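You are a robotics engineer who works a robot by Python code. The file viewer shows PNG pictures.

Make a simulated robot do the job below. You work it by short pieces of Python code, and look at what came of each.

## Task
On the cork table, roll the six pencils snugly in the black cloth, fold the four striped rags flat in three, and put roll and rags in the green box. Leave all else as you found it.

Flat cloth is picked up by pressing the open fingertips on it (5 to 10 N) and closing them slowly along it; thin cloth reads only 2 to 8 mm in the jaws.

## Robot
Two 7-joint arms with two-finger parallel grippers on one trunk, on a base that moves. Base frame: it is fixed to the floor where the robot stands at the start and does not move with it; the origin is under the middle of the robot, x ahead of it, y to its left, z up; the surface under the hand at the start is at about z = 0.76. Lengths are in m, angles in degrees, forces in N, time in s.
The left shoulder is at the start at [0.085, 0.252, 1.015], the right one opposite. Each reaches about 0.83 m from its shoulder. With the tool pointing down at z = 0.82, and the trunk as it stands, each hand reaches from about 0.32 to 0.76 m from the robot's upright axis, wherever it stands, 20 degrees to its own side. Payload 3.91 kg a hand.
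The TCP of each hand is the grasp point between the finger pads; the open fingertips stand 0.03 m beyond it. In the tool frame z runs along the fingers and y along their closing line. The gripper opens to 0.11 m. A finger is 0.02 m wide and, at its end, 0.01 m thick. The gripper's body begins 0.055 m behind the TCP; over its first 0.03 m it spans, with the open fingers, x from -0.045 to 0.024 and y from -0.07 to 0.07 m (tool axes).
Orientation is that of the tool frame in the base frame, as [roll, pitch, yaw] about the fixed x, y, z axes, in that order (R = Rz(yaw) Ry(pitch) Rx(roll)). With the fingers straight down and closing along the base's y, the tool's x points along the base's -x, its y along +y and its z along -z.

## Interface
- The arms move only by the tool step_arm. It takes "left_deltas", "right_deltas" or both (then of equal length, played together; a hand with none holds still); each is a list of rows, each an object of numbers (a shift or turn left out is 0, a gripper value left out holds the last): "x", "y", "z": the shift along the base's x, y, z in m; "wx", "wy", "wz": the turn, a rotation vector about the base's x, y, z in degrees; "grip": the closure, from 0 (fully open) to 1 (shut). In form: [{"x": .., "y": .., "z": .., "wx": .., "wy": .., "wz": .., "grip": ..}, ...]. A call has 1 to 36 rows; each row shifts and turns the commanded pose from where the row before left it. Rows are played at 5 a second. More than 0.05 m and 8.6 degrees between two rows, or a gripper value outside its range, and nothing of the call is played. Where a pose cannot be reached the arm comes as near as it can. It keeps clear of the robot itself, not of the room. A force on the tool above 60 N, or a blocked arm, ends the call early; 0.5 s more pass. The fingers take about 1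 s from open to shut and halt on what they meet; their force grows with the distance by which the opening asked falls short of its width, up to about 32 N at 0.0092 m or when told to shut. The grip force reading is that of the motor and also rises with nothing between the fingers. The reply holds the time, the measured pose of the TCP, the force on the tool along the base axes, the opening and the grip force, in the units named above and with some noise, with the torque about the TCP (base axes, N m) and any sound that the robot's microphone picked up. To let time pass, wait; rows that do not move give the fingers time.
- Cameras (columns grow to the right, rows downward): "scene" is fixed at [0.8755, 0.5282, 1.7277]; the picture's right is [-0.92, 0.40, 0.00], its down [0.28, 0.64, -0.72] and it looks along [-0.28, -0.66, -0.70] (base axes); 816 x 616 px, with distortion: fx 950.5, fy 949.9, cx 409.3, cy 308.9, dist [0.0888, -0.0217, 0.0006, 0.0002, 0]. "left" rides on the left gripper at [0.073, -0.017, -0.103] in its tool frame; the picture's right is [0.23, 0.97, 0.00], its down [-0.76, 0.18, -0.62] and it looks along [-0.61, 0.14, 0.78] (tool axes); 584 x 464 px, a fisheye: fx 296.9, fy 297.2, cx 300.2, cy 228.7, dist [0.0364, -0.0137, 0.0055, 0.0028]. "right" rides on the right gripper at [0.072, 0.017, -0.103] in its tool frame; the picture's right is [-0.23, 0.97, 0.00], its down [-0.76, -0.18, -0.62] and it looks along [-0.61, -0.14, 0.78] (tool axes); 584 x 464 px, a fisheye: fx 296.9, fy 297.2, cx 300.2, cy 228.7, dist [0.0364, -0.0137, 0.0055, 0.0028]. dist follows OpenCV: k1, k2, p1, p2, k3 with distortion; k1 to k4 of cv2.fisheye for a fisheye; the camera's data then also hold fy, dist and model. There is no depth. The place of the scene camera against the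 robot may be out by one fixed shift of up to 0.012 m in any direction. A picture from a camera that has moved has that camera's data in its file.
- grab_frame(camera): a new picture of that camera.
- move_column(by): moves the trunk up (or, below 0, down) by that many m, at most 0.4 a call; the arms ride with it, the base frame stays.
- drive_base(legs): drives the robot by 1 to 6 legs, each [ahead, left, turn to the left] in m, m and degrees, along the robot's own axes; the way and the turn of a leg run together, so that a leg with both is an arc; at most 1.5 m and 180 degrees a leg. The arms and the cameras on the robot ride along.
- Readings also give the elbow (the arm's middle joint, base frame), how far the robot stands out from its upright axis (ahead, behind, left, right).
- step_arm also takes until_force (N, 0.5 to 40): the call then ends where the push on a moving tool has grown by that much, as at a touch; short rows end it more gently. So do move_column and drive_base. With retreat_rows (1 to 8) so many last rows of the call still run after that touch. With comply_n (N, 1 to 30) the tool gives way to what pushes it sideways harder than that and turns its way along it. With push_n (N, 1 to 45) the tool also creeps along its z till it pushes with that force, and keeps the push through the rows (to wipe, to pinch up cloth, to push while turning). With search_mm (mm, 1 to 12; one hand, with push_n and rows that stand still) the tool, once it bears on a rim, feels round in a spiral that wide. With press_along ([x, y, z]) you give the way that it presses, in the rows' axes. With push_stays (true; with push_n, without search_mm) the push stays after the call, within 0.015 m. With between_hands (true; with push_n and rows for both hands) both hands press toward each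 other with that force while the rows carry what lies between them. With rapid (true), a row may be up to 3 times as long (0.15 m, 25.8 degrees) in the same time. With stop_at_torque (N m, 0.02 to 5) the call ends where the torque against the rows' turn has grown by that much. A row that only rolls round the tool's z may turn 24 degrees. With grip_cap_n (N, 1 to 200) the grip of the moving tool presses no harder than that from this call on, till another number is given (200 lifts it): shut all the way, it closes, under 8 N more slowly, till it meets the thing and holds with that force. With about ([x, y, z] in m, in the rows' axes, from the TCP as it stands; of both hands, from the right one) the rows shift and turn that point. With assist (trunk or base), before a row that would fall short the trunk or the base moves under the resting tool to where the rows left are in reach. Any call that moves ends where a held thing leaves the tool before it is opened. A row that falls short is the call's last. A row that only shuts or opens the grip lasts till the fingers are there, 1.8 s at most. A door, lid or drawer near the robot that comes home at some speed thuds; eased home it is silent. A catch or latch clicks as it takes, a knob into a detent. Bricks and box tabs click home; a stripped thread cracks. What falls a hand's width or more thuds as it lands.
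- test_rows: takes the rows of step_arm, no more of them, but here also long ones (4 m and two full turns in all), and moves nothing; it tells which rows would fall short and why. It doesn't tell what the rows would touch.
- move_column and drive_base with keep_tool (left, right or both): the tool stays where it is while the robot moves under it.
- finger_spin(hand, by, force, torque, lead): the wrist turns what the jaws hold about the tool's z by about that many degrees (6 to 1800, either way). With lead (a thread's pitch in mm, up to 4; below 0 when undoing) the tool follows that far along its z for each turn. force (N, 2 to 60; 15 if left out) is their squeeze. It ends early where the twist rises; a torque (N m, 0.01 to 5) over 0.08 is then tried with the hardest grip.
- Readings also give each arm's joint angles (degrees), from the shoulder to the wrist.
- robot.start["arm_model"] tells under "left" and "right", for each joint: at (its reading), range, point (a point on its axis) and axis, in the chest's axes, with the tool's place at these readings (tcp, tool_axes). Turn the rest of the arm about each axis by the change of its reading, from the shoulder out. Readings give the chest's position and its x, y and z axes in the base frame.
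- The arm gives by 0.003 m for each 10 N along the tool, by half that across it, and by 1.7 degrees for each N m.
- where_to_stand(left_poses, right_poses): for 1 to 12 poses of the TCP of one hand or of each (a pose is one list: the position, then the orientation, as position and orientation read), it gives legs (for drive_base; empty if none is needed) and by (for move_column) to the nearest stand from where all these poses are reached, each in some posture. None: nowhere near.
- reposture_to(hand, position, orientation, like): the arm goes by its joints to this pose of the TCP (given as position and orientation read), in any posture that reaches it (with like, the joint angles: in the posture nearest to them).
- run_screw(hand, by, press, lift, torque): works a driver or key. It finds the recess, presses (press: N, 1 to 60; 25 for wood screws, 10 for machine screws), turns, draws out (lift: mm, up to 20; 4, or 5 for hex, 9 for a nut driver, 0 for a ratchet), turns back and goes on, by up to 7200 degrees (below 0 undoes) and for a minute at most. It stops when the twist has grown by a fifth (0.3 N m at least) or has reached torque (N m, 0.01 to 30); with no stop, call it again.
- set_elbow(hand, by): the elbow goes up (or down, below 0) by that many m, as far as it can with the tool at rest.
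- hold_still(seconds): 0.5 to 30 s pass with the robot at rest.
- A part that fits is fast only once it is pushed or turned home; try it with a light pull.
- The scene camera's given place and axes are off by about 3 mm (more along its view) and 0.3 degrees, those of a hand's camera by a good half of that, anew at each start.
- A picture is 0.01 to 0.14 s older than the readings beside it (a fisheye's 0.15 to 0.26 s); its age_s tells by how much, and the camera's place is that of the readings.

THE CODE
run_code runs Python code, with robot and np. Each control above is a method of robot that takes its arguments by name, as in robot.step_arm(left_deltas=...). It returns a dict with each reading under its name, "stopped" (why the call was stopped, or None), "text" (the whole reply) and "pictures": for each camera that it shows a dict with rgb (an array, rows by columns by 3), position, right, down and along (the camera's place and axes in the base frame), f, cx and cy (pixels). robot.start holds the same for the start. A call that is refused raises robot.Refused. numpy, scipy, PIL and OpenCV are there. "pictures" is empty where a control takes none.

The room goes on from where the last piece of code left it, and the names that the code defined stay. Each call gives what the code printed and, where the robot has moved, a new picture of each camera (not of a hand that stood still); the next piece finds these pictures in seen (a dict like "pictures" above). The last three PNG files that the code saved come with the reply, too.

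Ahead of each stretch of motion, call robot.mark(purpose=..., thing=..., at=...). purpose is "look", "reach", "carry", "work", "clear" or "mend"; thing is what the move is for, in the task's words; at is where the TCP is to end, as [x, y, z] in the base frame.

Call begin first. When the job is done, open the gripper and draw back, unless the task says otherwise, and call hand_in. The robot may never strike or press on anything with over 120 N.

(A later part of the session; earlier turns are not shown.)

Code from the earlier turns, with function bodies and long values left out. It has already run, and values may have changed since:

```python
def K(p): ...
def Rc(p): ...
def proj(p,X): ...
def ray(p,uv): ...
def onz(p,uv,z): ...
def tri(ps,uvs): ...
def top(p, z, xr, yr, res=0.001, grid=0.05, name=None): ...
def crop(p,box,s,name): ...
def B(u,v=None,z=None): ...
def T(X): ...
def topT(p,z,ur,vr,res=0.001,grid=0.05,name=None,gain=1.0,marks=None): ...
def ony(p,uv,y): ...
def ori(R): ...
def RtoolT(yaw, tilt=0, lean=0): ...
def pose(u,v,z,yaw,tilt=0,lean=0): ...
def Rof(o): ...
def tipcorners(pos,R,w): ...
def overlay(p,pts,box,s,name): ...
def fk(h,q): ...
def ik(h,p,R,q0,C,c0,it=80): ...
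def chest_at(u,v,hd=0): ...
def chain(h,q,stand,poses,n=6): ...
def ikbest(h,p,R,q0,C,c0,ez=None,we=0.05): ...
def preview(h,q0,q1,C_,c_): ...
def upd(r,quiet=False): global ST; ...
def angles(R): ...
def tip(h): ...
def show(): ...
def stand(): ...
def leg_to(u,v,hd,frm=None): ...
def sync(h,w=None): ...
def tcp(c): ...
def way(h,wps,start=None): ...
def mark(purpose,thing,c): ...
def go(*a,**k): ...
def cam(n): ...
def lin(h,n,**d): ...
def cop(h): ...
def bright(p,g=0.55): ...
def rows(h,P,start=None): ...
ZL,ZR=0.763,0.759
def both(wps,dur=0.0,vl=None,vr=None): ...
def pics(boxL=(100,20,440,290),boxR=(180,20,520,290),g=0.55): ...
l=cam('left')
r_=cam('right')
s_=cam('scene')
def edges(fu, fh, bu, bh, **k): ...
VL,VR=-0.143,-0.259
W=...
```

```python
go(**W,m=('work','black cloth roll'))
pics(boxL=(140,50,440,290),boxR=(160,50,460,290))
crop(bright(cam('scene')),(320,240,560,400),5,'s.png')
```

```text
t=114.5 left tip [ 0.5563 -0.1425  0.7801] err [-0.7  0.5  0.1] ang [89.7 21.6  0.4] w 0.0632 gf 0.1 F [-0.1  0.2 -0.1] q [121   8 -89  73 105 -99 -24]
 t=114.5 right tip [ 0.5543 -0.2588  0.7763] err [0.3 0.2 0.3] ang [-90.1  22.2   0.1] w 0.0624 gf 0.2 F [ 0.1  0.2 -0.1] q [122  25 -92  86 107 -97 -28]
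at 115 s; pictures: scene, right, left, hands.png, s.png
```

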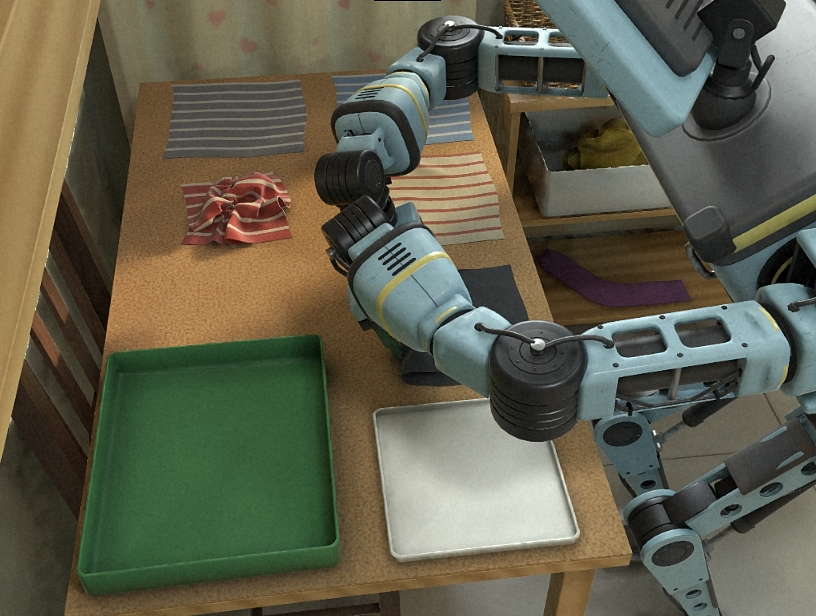

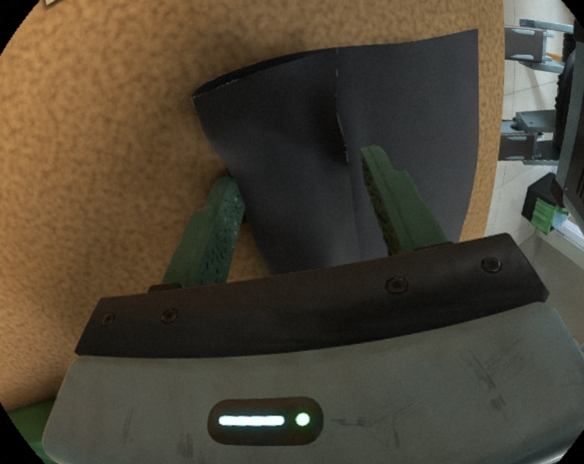

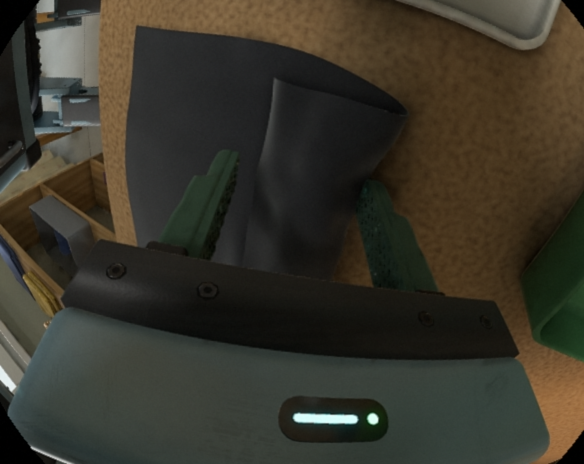

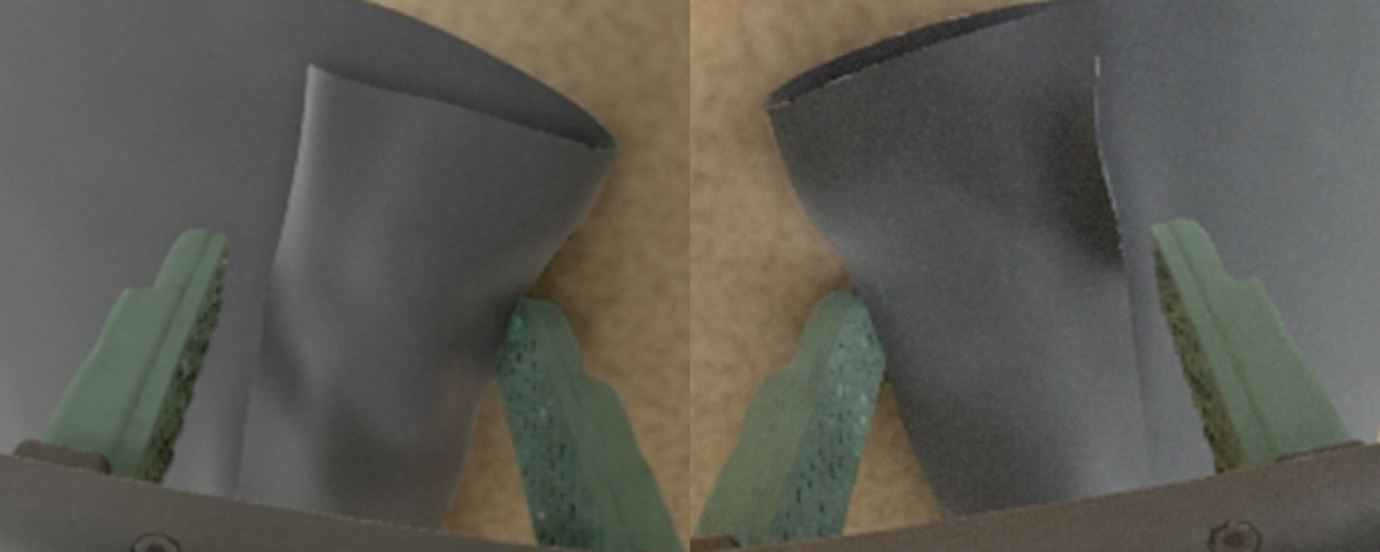

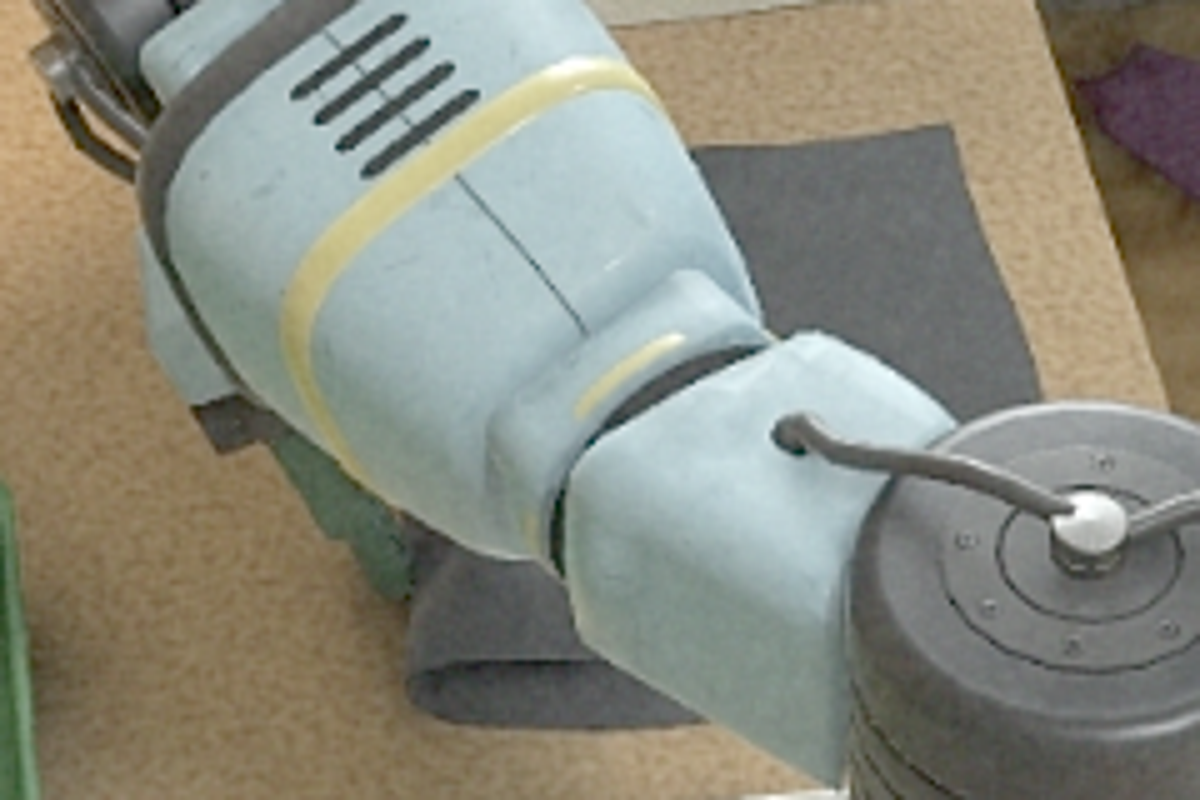

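```python
l=cam('left');r_=cam('right')
for hh in (0.005,0.015,0.025): print(hh,T(onz(l,[(274,79),(256,190),(245,260)],ZL+hh))[:,:2].round(3).tolist(),T(onz(r_,[(337,50),(347,160),(360,255)],ZR+hh))[:,:2].round(3).tolist())
W=both([edges(0.526,0.015,0.583,0.004,n=3),edges(0.525,0.002,0.582,0.0015,n=3),edges(0.540,0.002,0.582,0.001,n=4),edges(0.553,0.002,0.581,0.001,n=4),dict(n=1)],dur=-0.003)
go(**W,m=('work','black cloth roll'),grip_cap_n=14)
pics(boxL=(140,50,440,290),boxR=(160,50,460,290))
crop(bright(cam('scene')),(320,240,560,400),5,'s.png')
```

```text
0.005 [[0.525, -0.099], [0.527, -0.166], [0.527, -0.227]] [[0.515, -0.314], [0.521, -0.252], [0.522, -0.175]]
0.015 [[0.53, -0.097], [0.531, -0.16], [0.531, -0.216]] [[0.521, -0.315], [0.526, -0.258], [0.527, -0.186]]
0.025 [[0.534, -0.095], [0.536, -0.153], [0.536, -0.205]] [[0.526, -0.317], [0.531, -0.263], [0.532, -0.197]]
 t=117.9 left tip [ 0.5669 -0.1432  0.7649] err [-0.1 -0.2  0.4] ang [89.8  1.5  0.3] w 0.0291 gf 2.3 F [-0.4 -0.   0.1] q [123  13 -93  91  90 -88 -13]
 t=117.9 right tip [ 0.5641 -0.2591  0.7608] err [ 0.1 -0.1  0.3] ang [-89.9   2.1   0.4] w 0.0276 gf 4.5 F [-0.7 -0.1  0.3] q [124  31 -95 103  90 -86 -17]
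at 118 s; pictures: scene, right, left, hands.png, s.png
```

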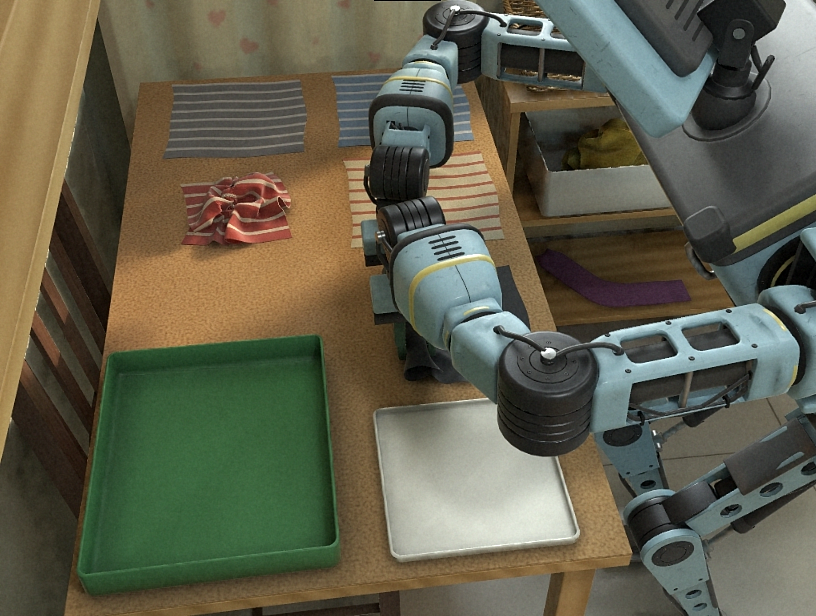

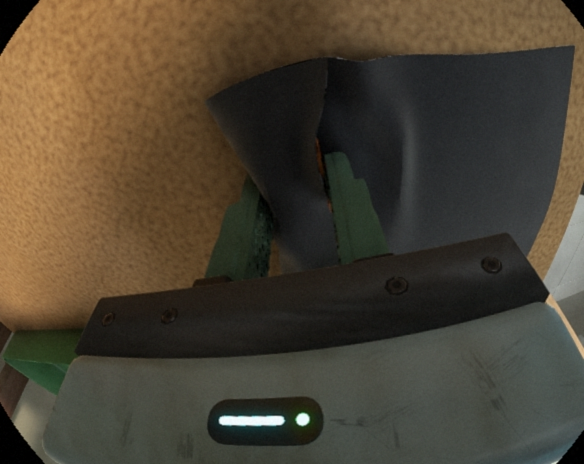

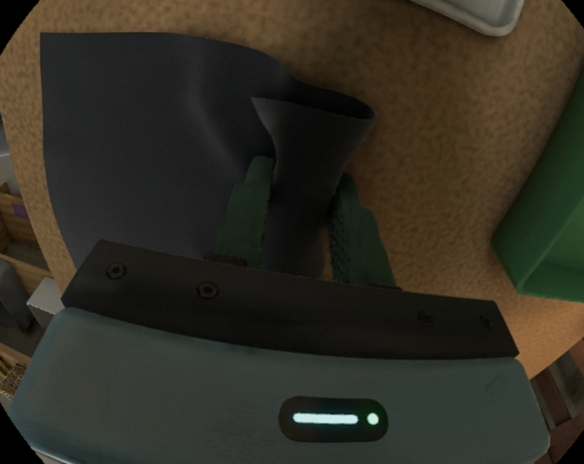

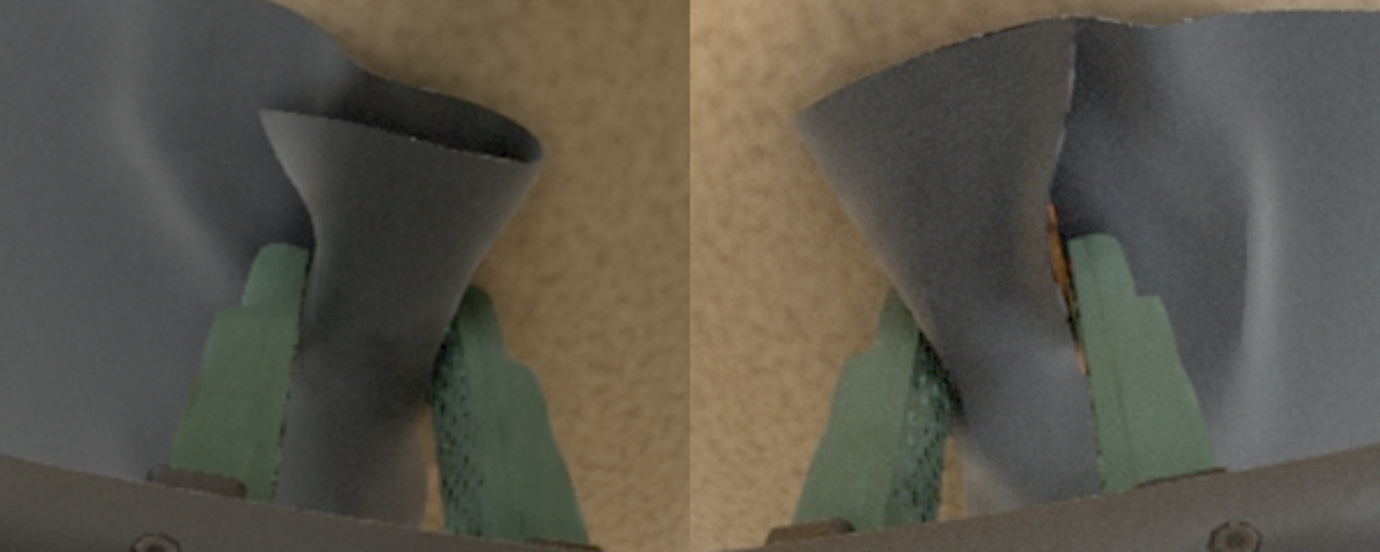

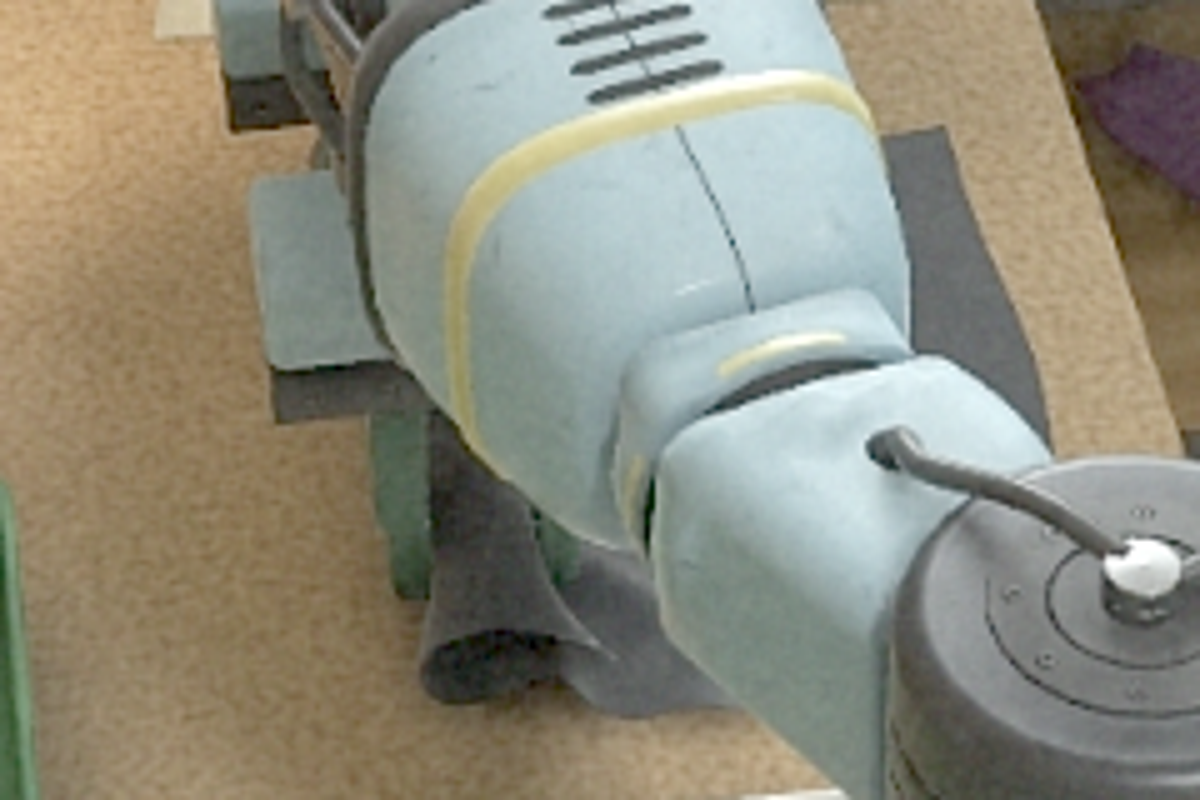

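```python
def st_(uc,hc,tilt,w,d,**k):
    a=np.radians(tilt); return dict(u=uc-d*np.sin(a),h=hc-d*np.cos(a),tilt=tilt,w=w,**k)
def arc(u0,u1,t0,t1,w,d,wb,hmin,n,clear=0.0015,hend=None):
    out=[]
    for k in range(1,n+1):
        s=k/n; s=0.5*s+0.5*(3*s*s-2*s**3); t=t0+(t1-t0)*s; a=np.radians(abs(t))
        hc=max(hmin,d*np.cos(a)+(wb/2+0.010)*np.sin(a)+clear)
        if hend: hc=max(hc,hmin+(hend-hmin)*s)
        out.append(st_(u0+(u1-u0)*s,hc,t,w,d,n=1))
    return out
W=both([dict(w=0.0225,n=1),dict(n=1)]); go(**W,grip_cap_n=12,m=('work','black cloth roll'))
W=both(arc(0.567,0.582,2,-55,0.0225,0.0145,0.025,0.016,11),dur=-0.003)
go(**W,test=True)
pics(boxL=(140,50,440,290),boxR=(160,50,460,290))
```

```text
t=119.2 left tip [ 0.567  -0.1431  0.7647] err [-0.  -0.1  0.2] ang [89.9  1.4  0.1] w 0.0273 gf 8.5 F [ 1.  -0.1  0.9] q [123  13 -93  91  89 -87 -13]
 t=119.2 right tip [ 0.5638 -0.259   0.7609] err [-0.2  0.   0.4] ang [-89.8   1.9   0.4] w 0.0270 gf 9.8 F [-1.   0.   1.3] q [124  31 -94 103  90 -86 -17]
every row is in reach
at 119 s; pictures: scene, hands.png
```

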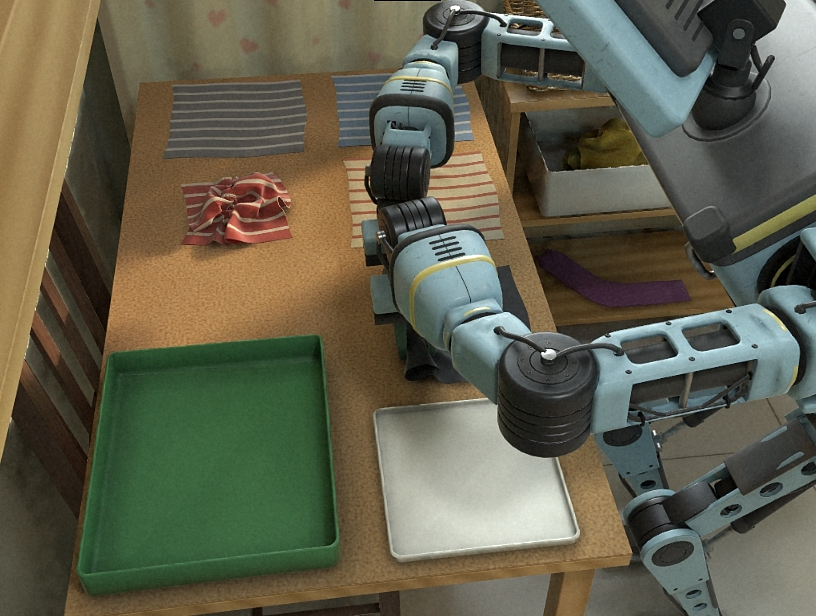

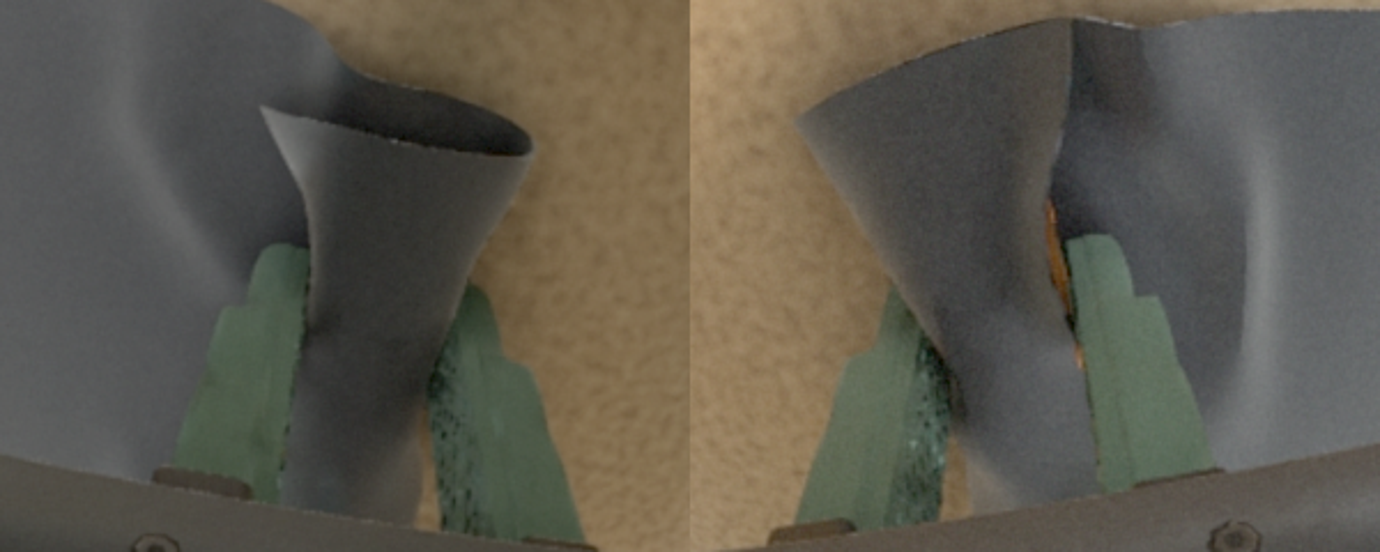

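```python
W=both(arc(0.567,0.582,2,-55,0.0225,0.0145,0.027,0.016,11),dur=-0.003)
go(**W,m=('work','black cloth roll'))
pics(boxL=(140,50,440,290),boxR=(160,50,460,290))
crop(bright(cam('scene')),(340,240,560,400),5.5,'s.png')
```

```text
t=121.9 left tip [ 0.5931 -0.1425  0.784 ] err [-0.7  0.5  0.2] ang [ 90.2 -55.6   0.1] w 0.0263 gf 9.6 F [-0.9  0.4 -0.7] q [ 127   10 -112  119   30  -94   27]
 t=121.9 right tip [ 0.5906 -0.2587  0.7799] err [-0.3  0.3  0.1] ang [-89.6 -55.2   0.3] w 0.0263 gf 9.1 F [ 0.1 -0.9 -0.2] q [ 122   32 -110  132   20  -92   19]
at 122 s; pictures: scene, right, left, hands.png, s.png
```

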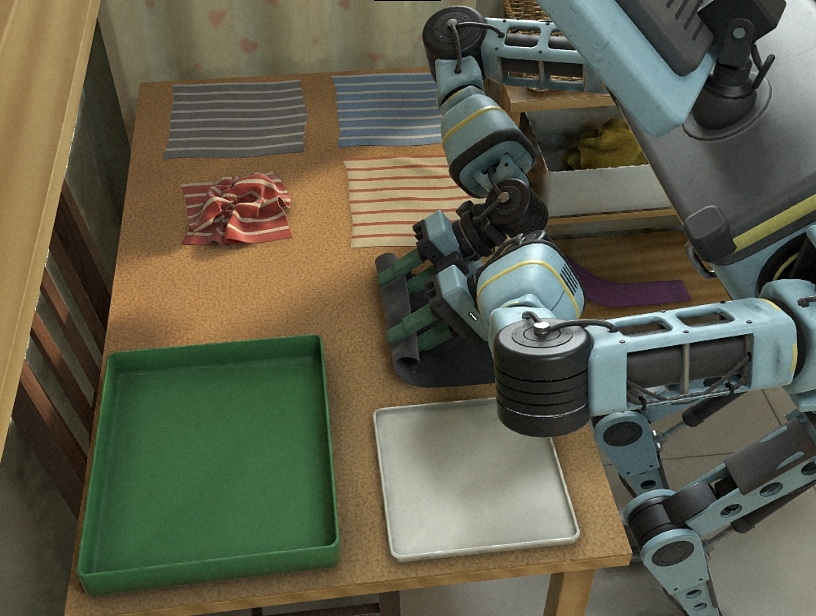

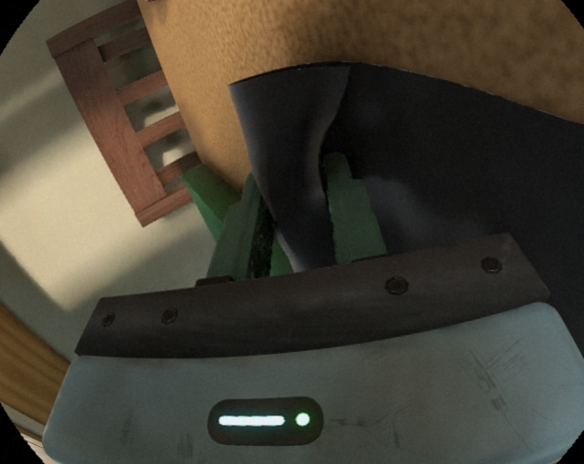

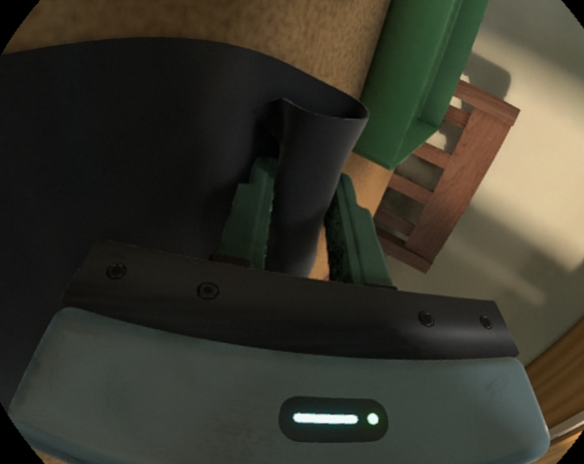

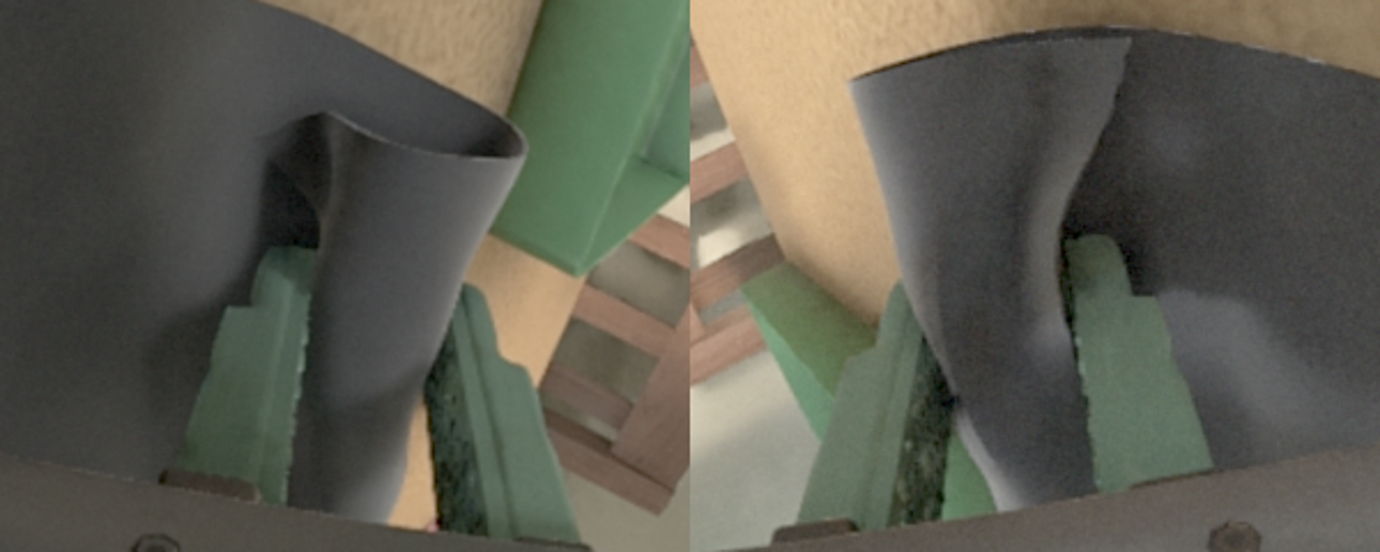

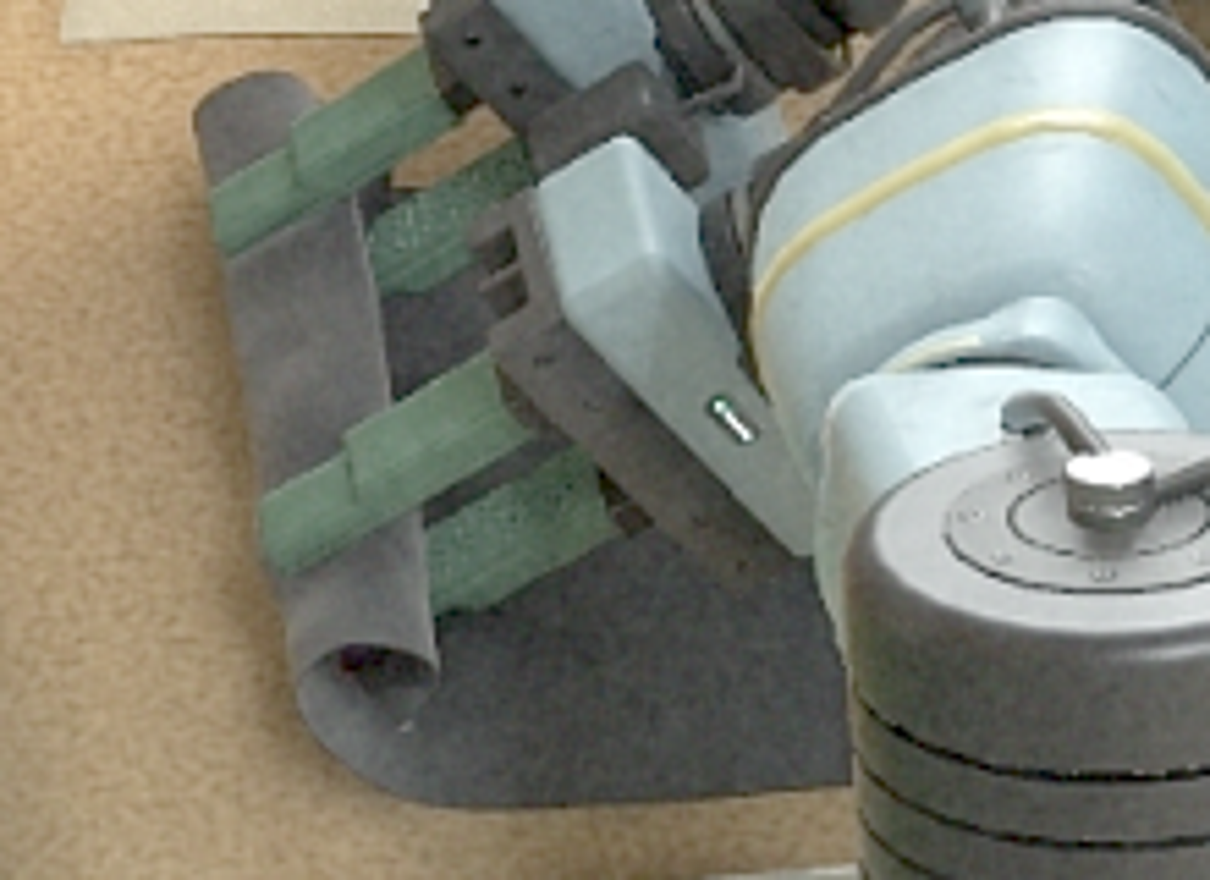

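```python
def fg(uc,hc,t,d,rf,rb,**k):
    a=np.radians(t); s=(rb-rf)/2
    return dict(u=uc-d*np.sin(a)+s*np.cos(a),h=hc-d*np.cos(a)-s*np.sin(a),tilt=t,w=rf+rb,**k)
def one(h,wps,dur=-0.003):
    W=both(wps,dur=dur); return {'L':W['L']} if h=='left' else {'R':W['R']}
def swing(uc,hc,t0,t1,d0,d1,r0,ro=0.024):
    return [fg(uc,hc,t0,d0-0.001,r0+0.002,r0+0.007,n=2),fg(uc,hc,t0+13,min(d0,0.008),ro-0.004,ro-0.001,n=3),fg(uc,hc,t0+35,0.008,ro,ro,n=3),fg(uc,hc,t1,d1,ro,ro,n=int(np.ceil((t1-t0-35)/6.5)))]
hc=0.0291
W=one('right',swing(0.582,hc,-55,15,0.0145,0.011,0.0132))
go(**W,test=True)
go(**W,m=('work','black cloth roll'))
pics(boxL=(140,50,440,290),boxR=(160,50,460,290))
crop(bright(cam('scene')),(340,240,560,400),5.5,'s.png')
```

```text
every row is in reach
 t=128.0 right tip [ 0.5757 -0.2578  0.7782] err [-0.5  1.2  0.7] ang [-90.2  15.    0.1] w 0.0468 gf 0.5 F [ 0.   0.3 -0.2] q [124  26 -93  88 103 -93 -27]
at 128 s; pictures: scene, right, hands.png, s.png
```

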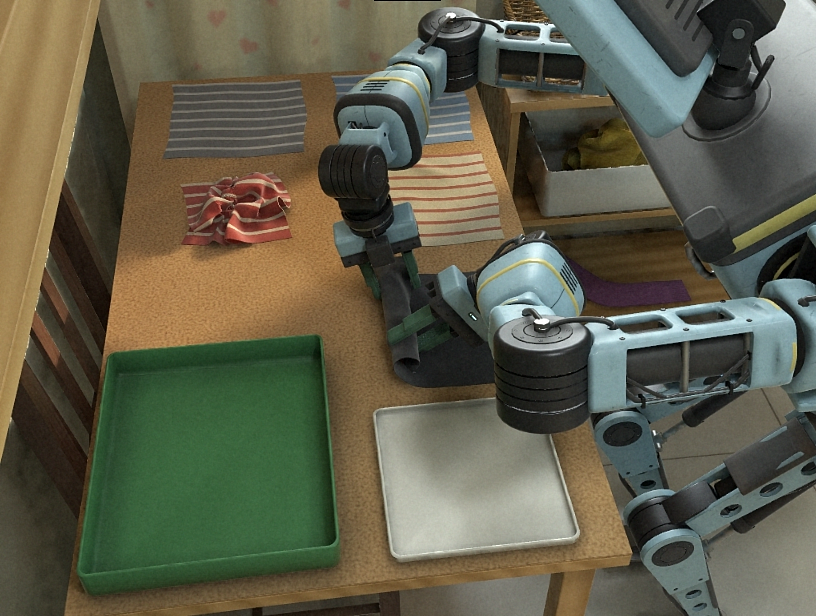

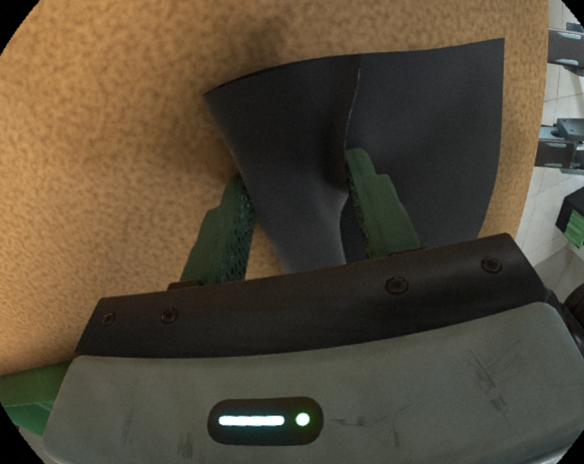

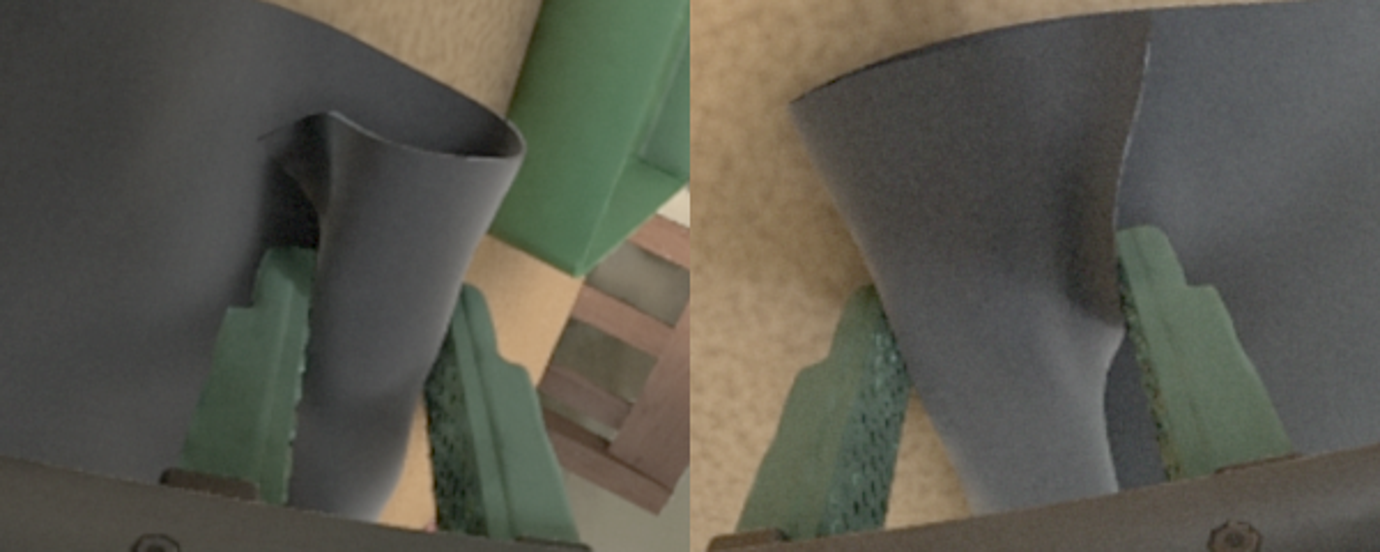

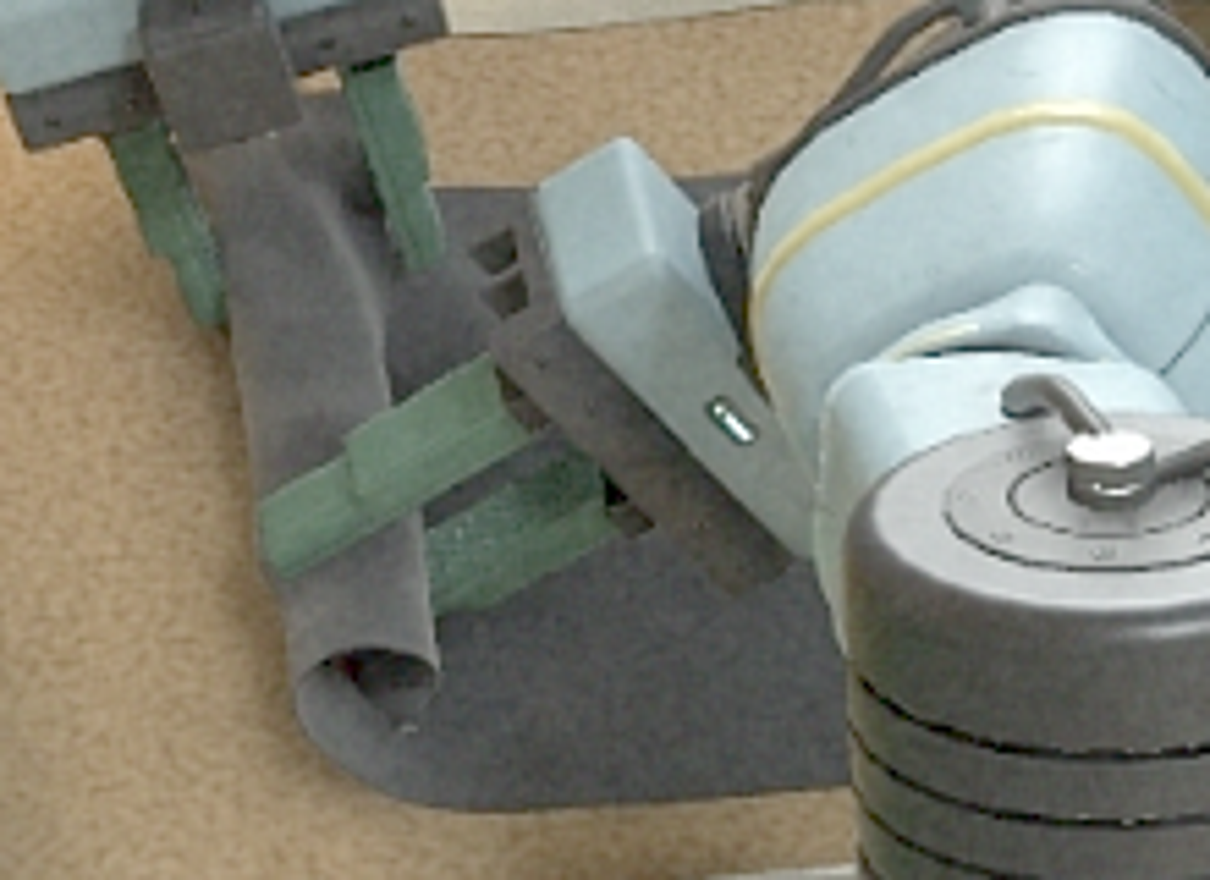

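```python
r_=cam('right');s_=cam('scene')
for hh in (0.0,0.01,0.02,0.03): print(hh,T(onz(r_,[(360,56),(347,140),(347,185),(339,215),(204,96),(262,230)],ZR+hh))[:,:2].round(3).tolist())
crop(bright(s_,0.5),(360,235,440,315),12,'s.png')
crop(bright(r_,0.5),(190,40,430,280),4.5,'a.png')
```

```text
0.0 [[0.525, -0.308], [0.541, -0.262], [0.546, -0.233], [0.555, -0.213], [0.608, -0.31], [0.605, -0.223]]
0.01 [[0.53, -0.309], [0.545, -0.267], [0.549, -0.24], [0.558, -0.221], [0.607, -0.311], [0.604, -0.23]]
0.02 [[0.534, -0.311], [0.548, -0.271], [0.552, -0.246], [0.56, -0.229], [0.606, -0.313], [0.604, -0.237]]
0.03 [[0.539, -0.312], [0.552, -0.276], [0.556, -0.252], [0.563, -0.236], [0.605, -0.314], [0.603, -0.244]]
at 128 s; pictures: s.png, a.png
```

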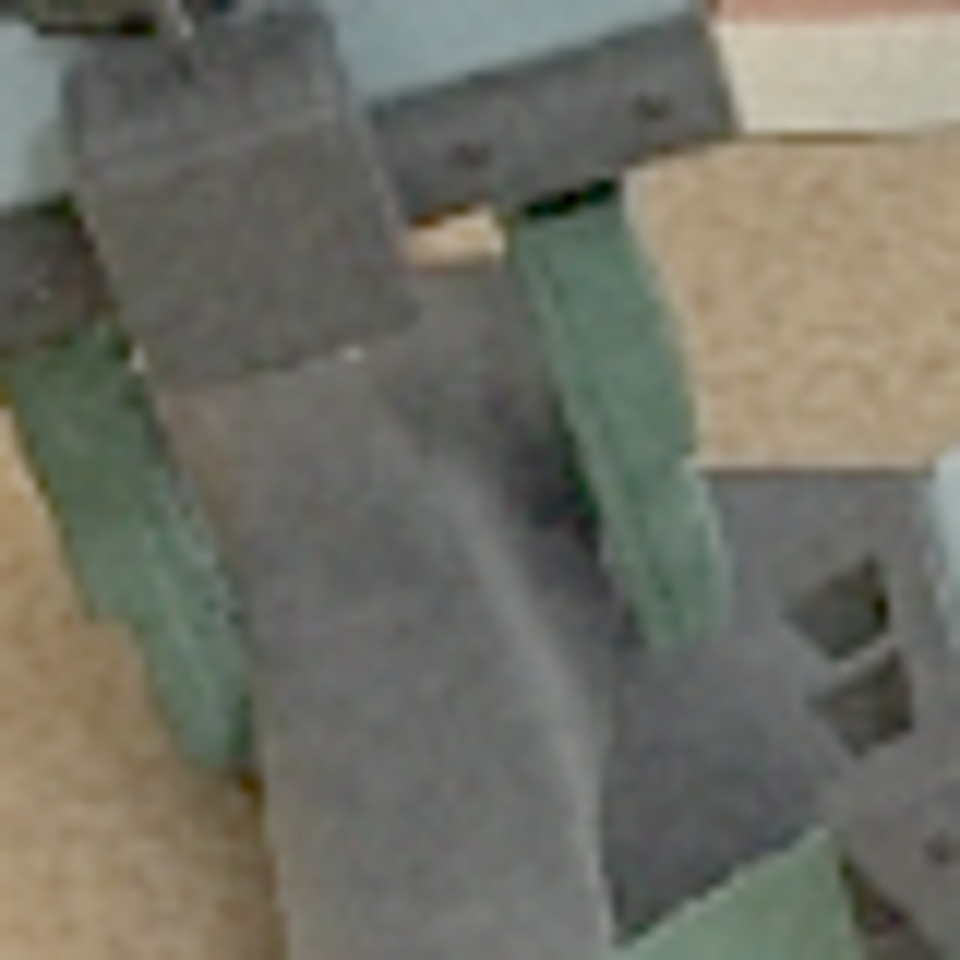

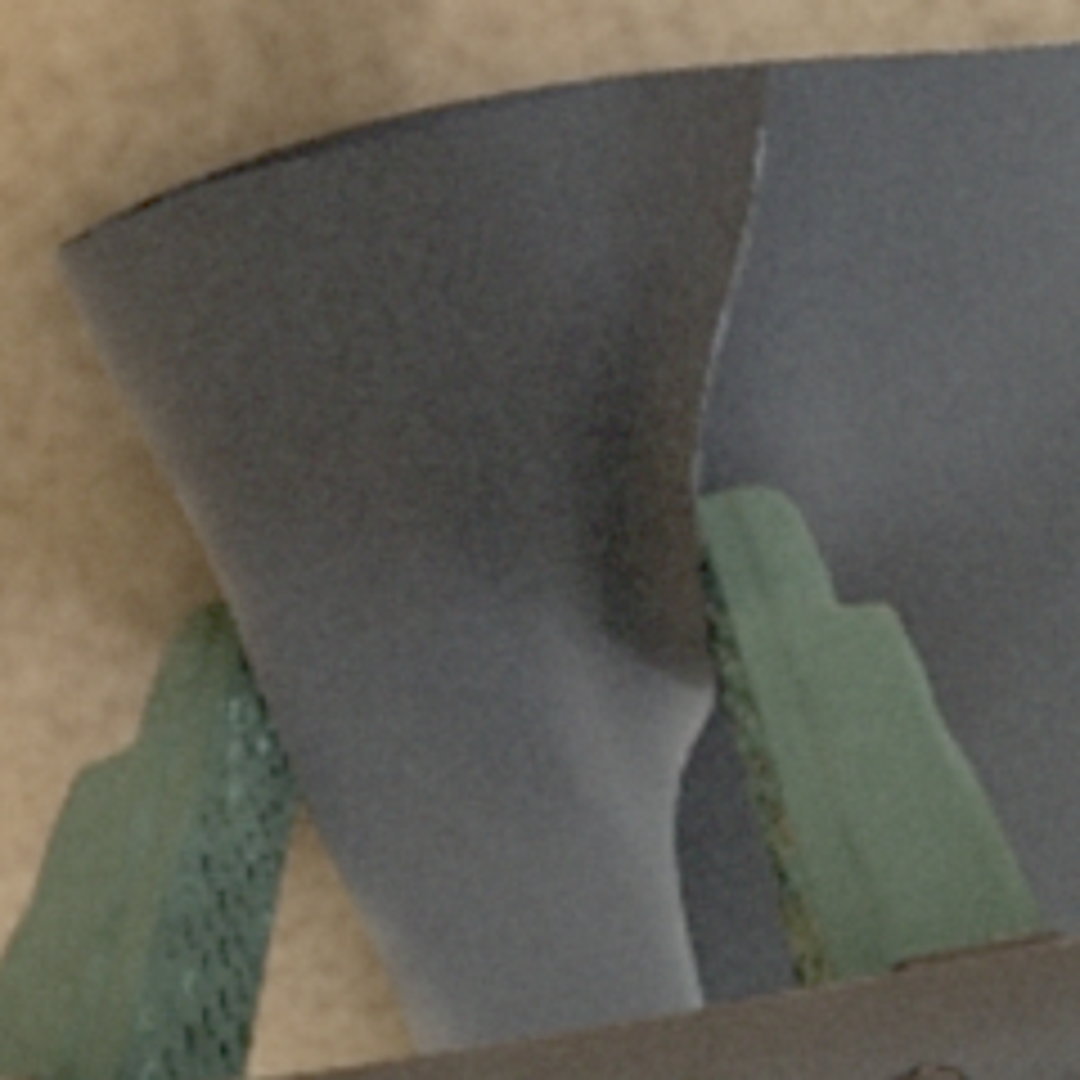

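```python
W=one('right',[fg(0.582,hc,8,0.014,0.0235,0.024,n=2),fg(0.582,hc,2,0.017,0.020,0.021,n=3),fg(0.582,hc,3,0.017,0.013,0.013,n=4),dict(n=1)])
go(**W,m=('work','black cloth roll'),grip_cap_n=8)
show()
pics(boxL=(140,50,440,290),boxR=(160,50,460,290))
crop(bright(cam('scene')),(340,240,560,400),5.5,'s.png')
```

```text
t=130.3 right tip [ 0.5783 -0.2587  0.7716] err [0.2 0.3 0.5] ang [-90.2   2.7   0.1] w 0.0304 gf 6.6 F [ 0.9 -0.3  0.4] q [126  29 -96  99  93 -86 -20]
 t=130.3 left tip [ 0.5924 -0.1427  0.7833] ang [ 89.8 -55.5  -0. ] w 0.0260 gf 9.5 F [-1.8 -0.1 -0.9] q [ 128   10 -112  119   30  -93   28] el [0.48 0.14 1.02]
 t=130.3 right tip [ 0.5783 -0.2587  0.7716] ang [-90.2   2.7   0.1] w 0.0304 gf 6.6 F [ 0.9 -0.3  0.4] q [126  29 -96  99  93 -86 -20] el [ 0.46 -0.54  1.02]
at 130 s; pictures: scene, right, hands.png, s.png
```

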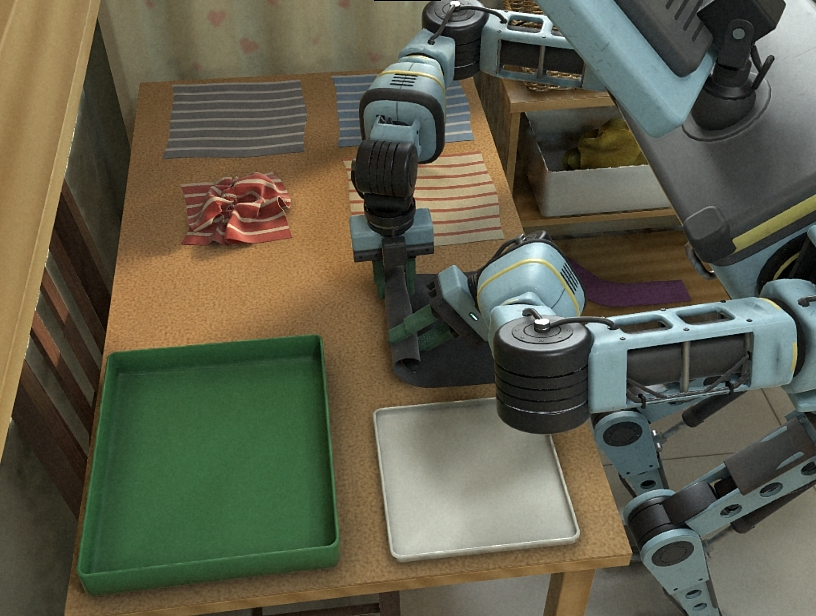

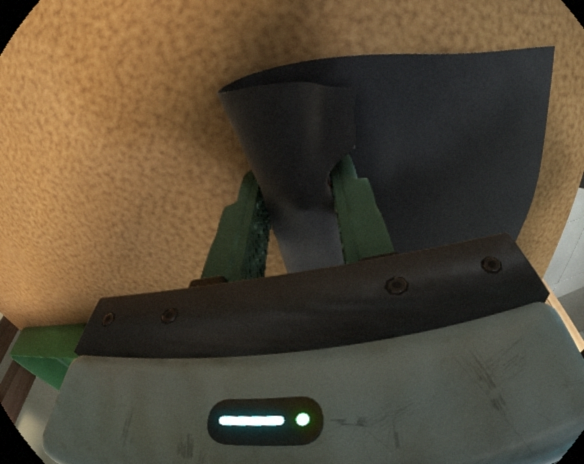

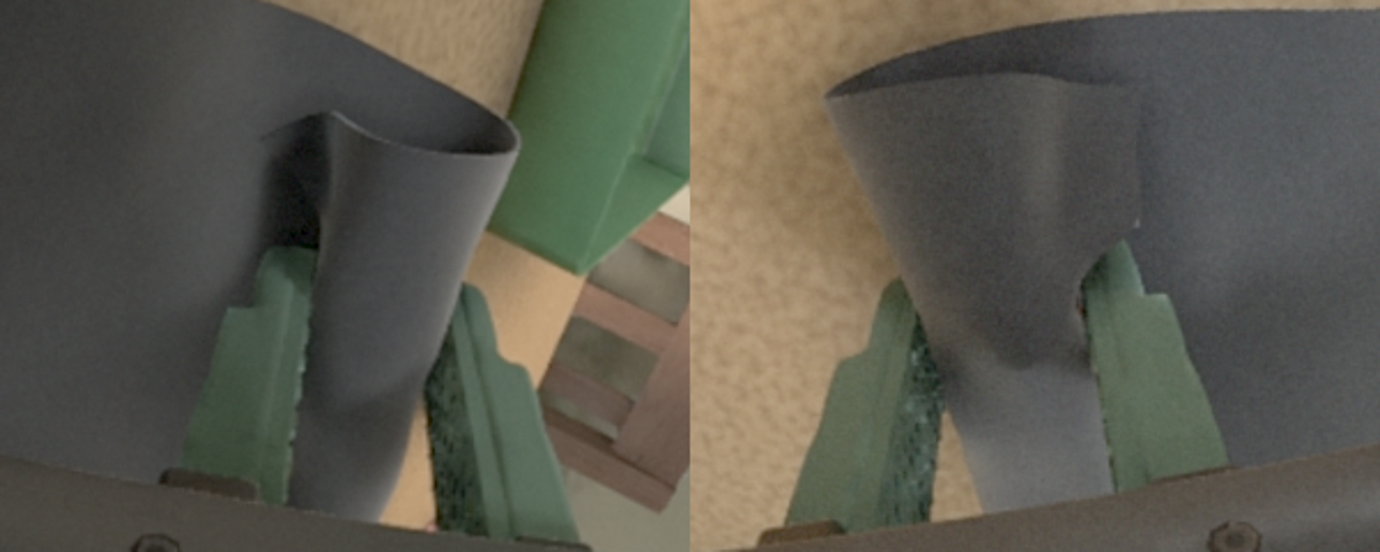

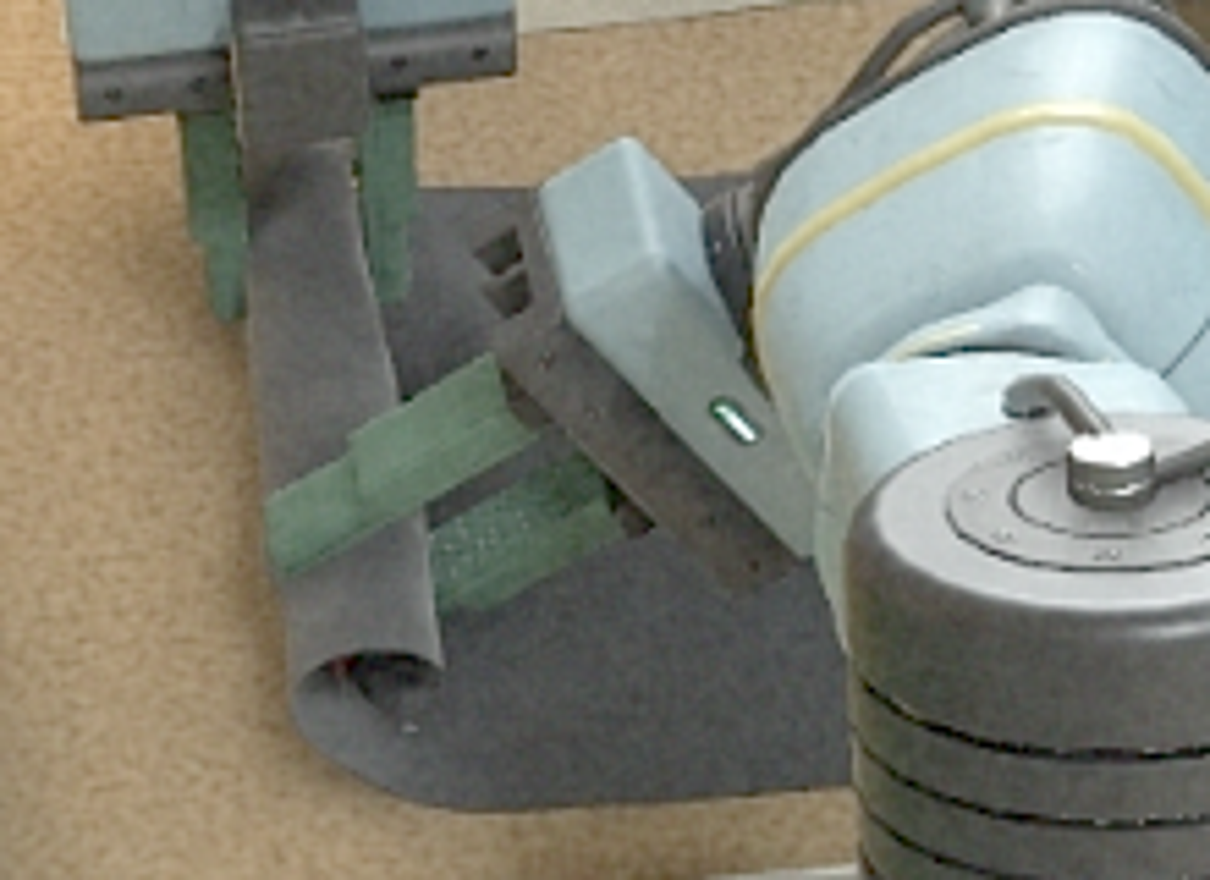

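```python
W=one('right',[fg(0.582,hc,3,0.016,0.040,0.022,n=3),fg(0.582,hc,8,-0.024,0.040,0.025,n=3),fg(0.582,hc,8,-0.024,0.021,0.025,n=2)])
go(**W,m=('mend','black cloth roll'))
pics(boxL=(140,50,440,290),boxR=(160,50,460,290))
crop(bright(cam('scene'),0.5),(350,235,450,335),10,'s.png')
```

```text
t=132.4 right tip [ 0.5846 -0.2585  0.8115] err [ 0.3  0.5 -0.1] ang [-89.9   7.9   0.3] w 0.0517 gf 0.1 F [-0.4 -0.1  0.1] q [128  28 -92  93 100 -92 -24]
at 132 s; pictures: scene, right, hands.png, s.png
```

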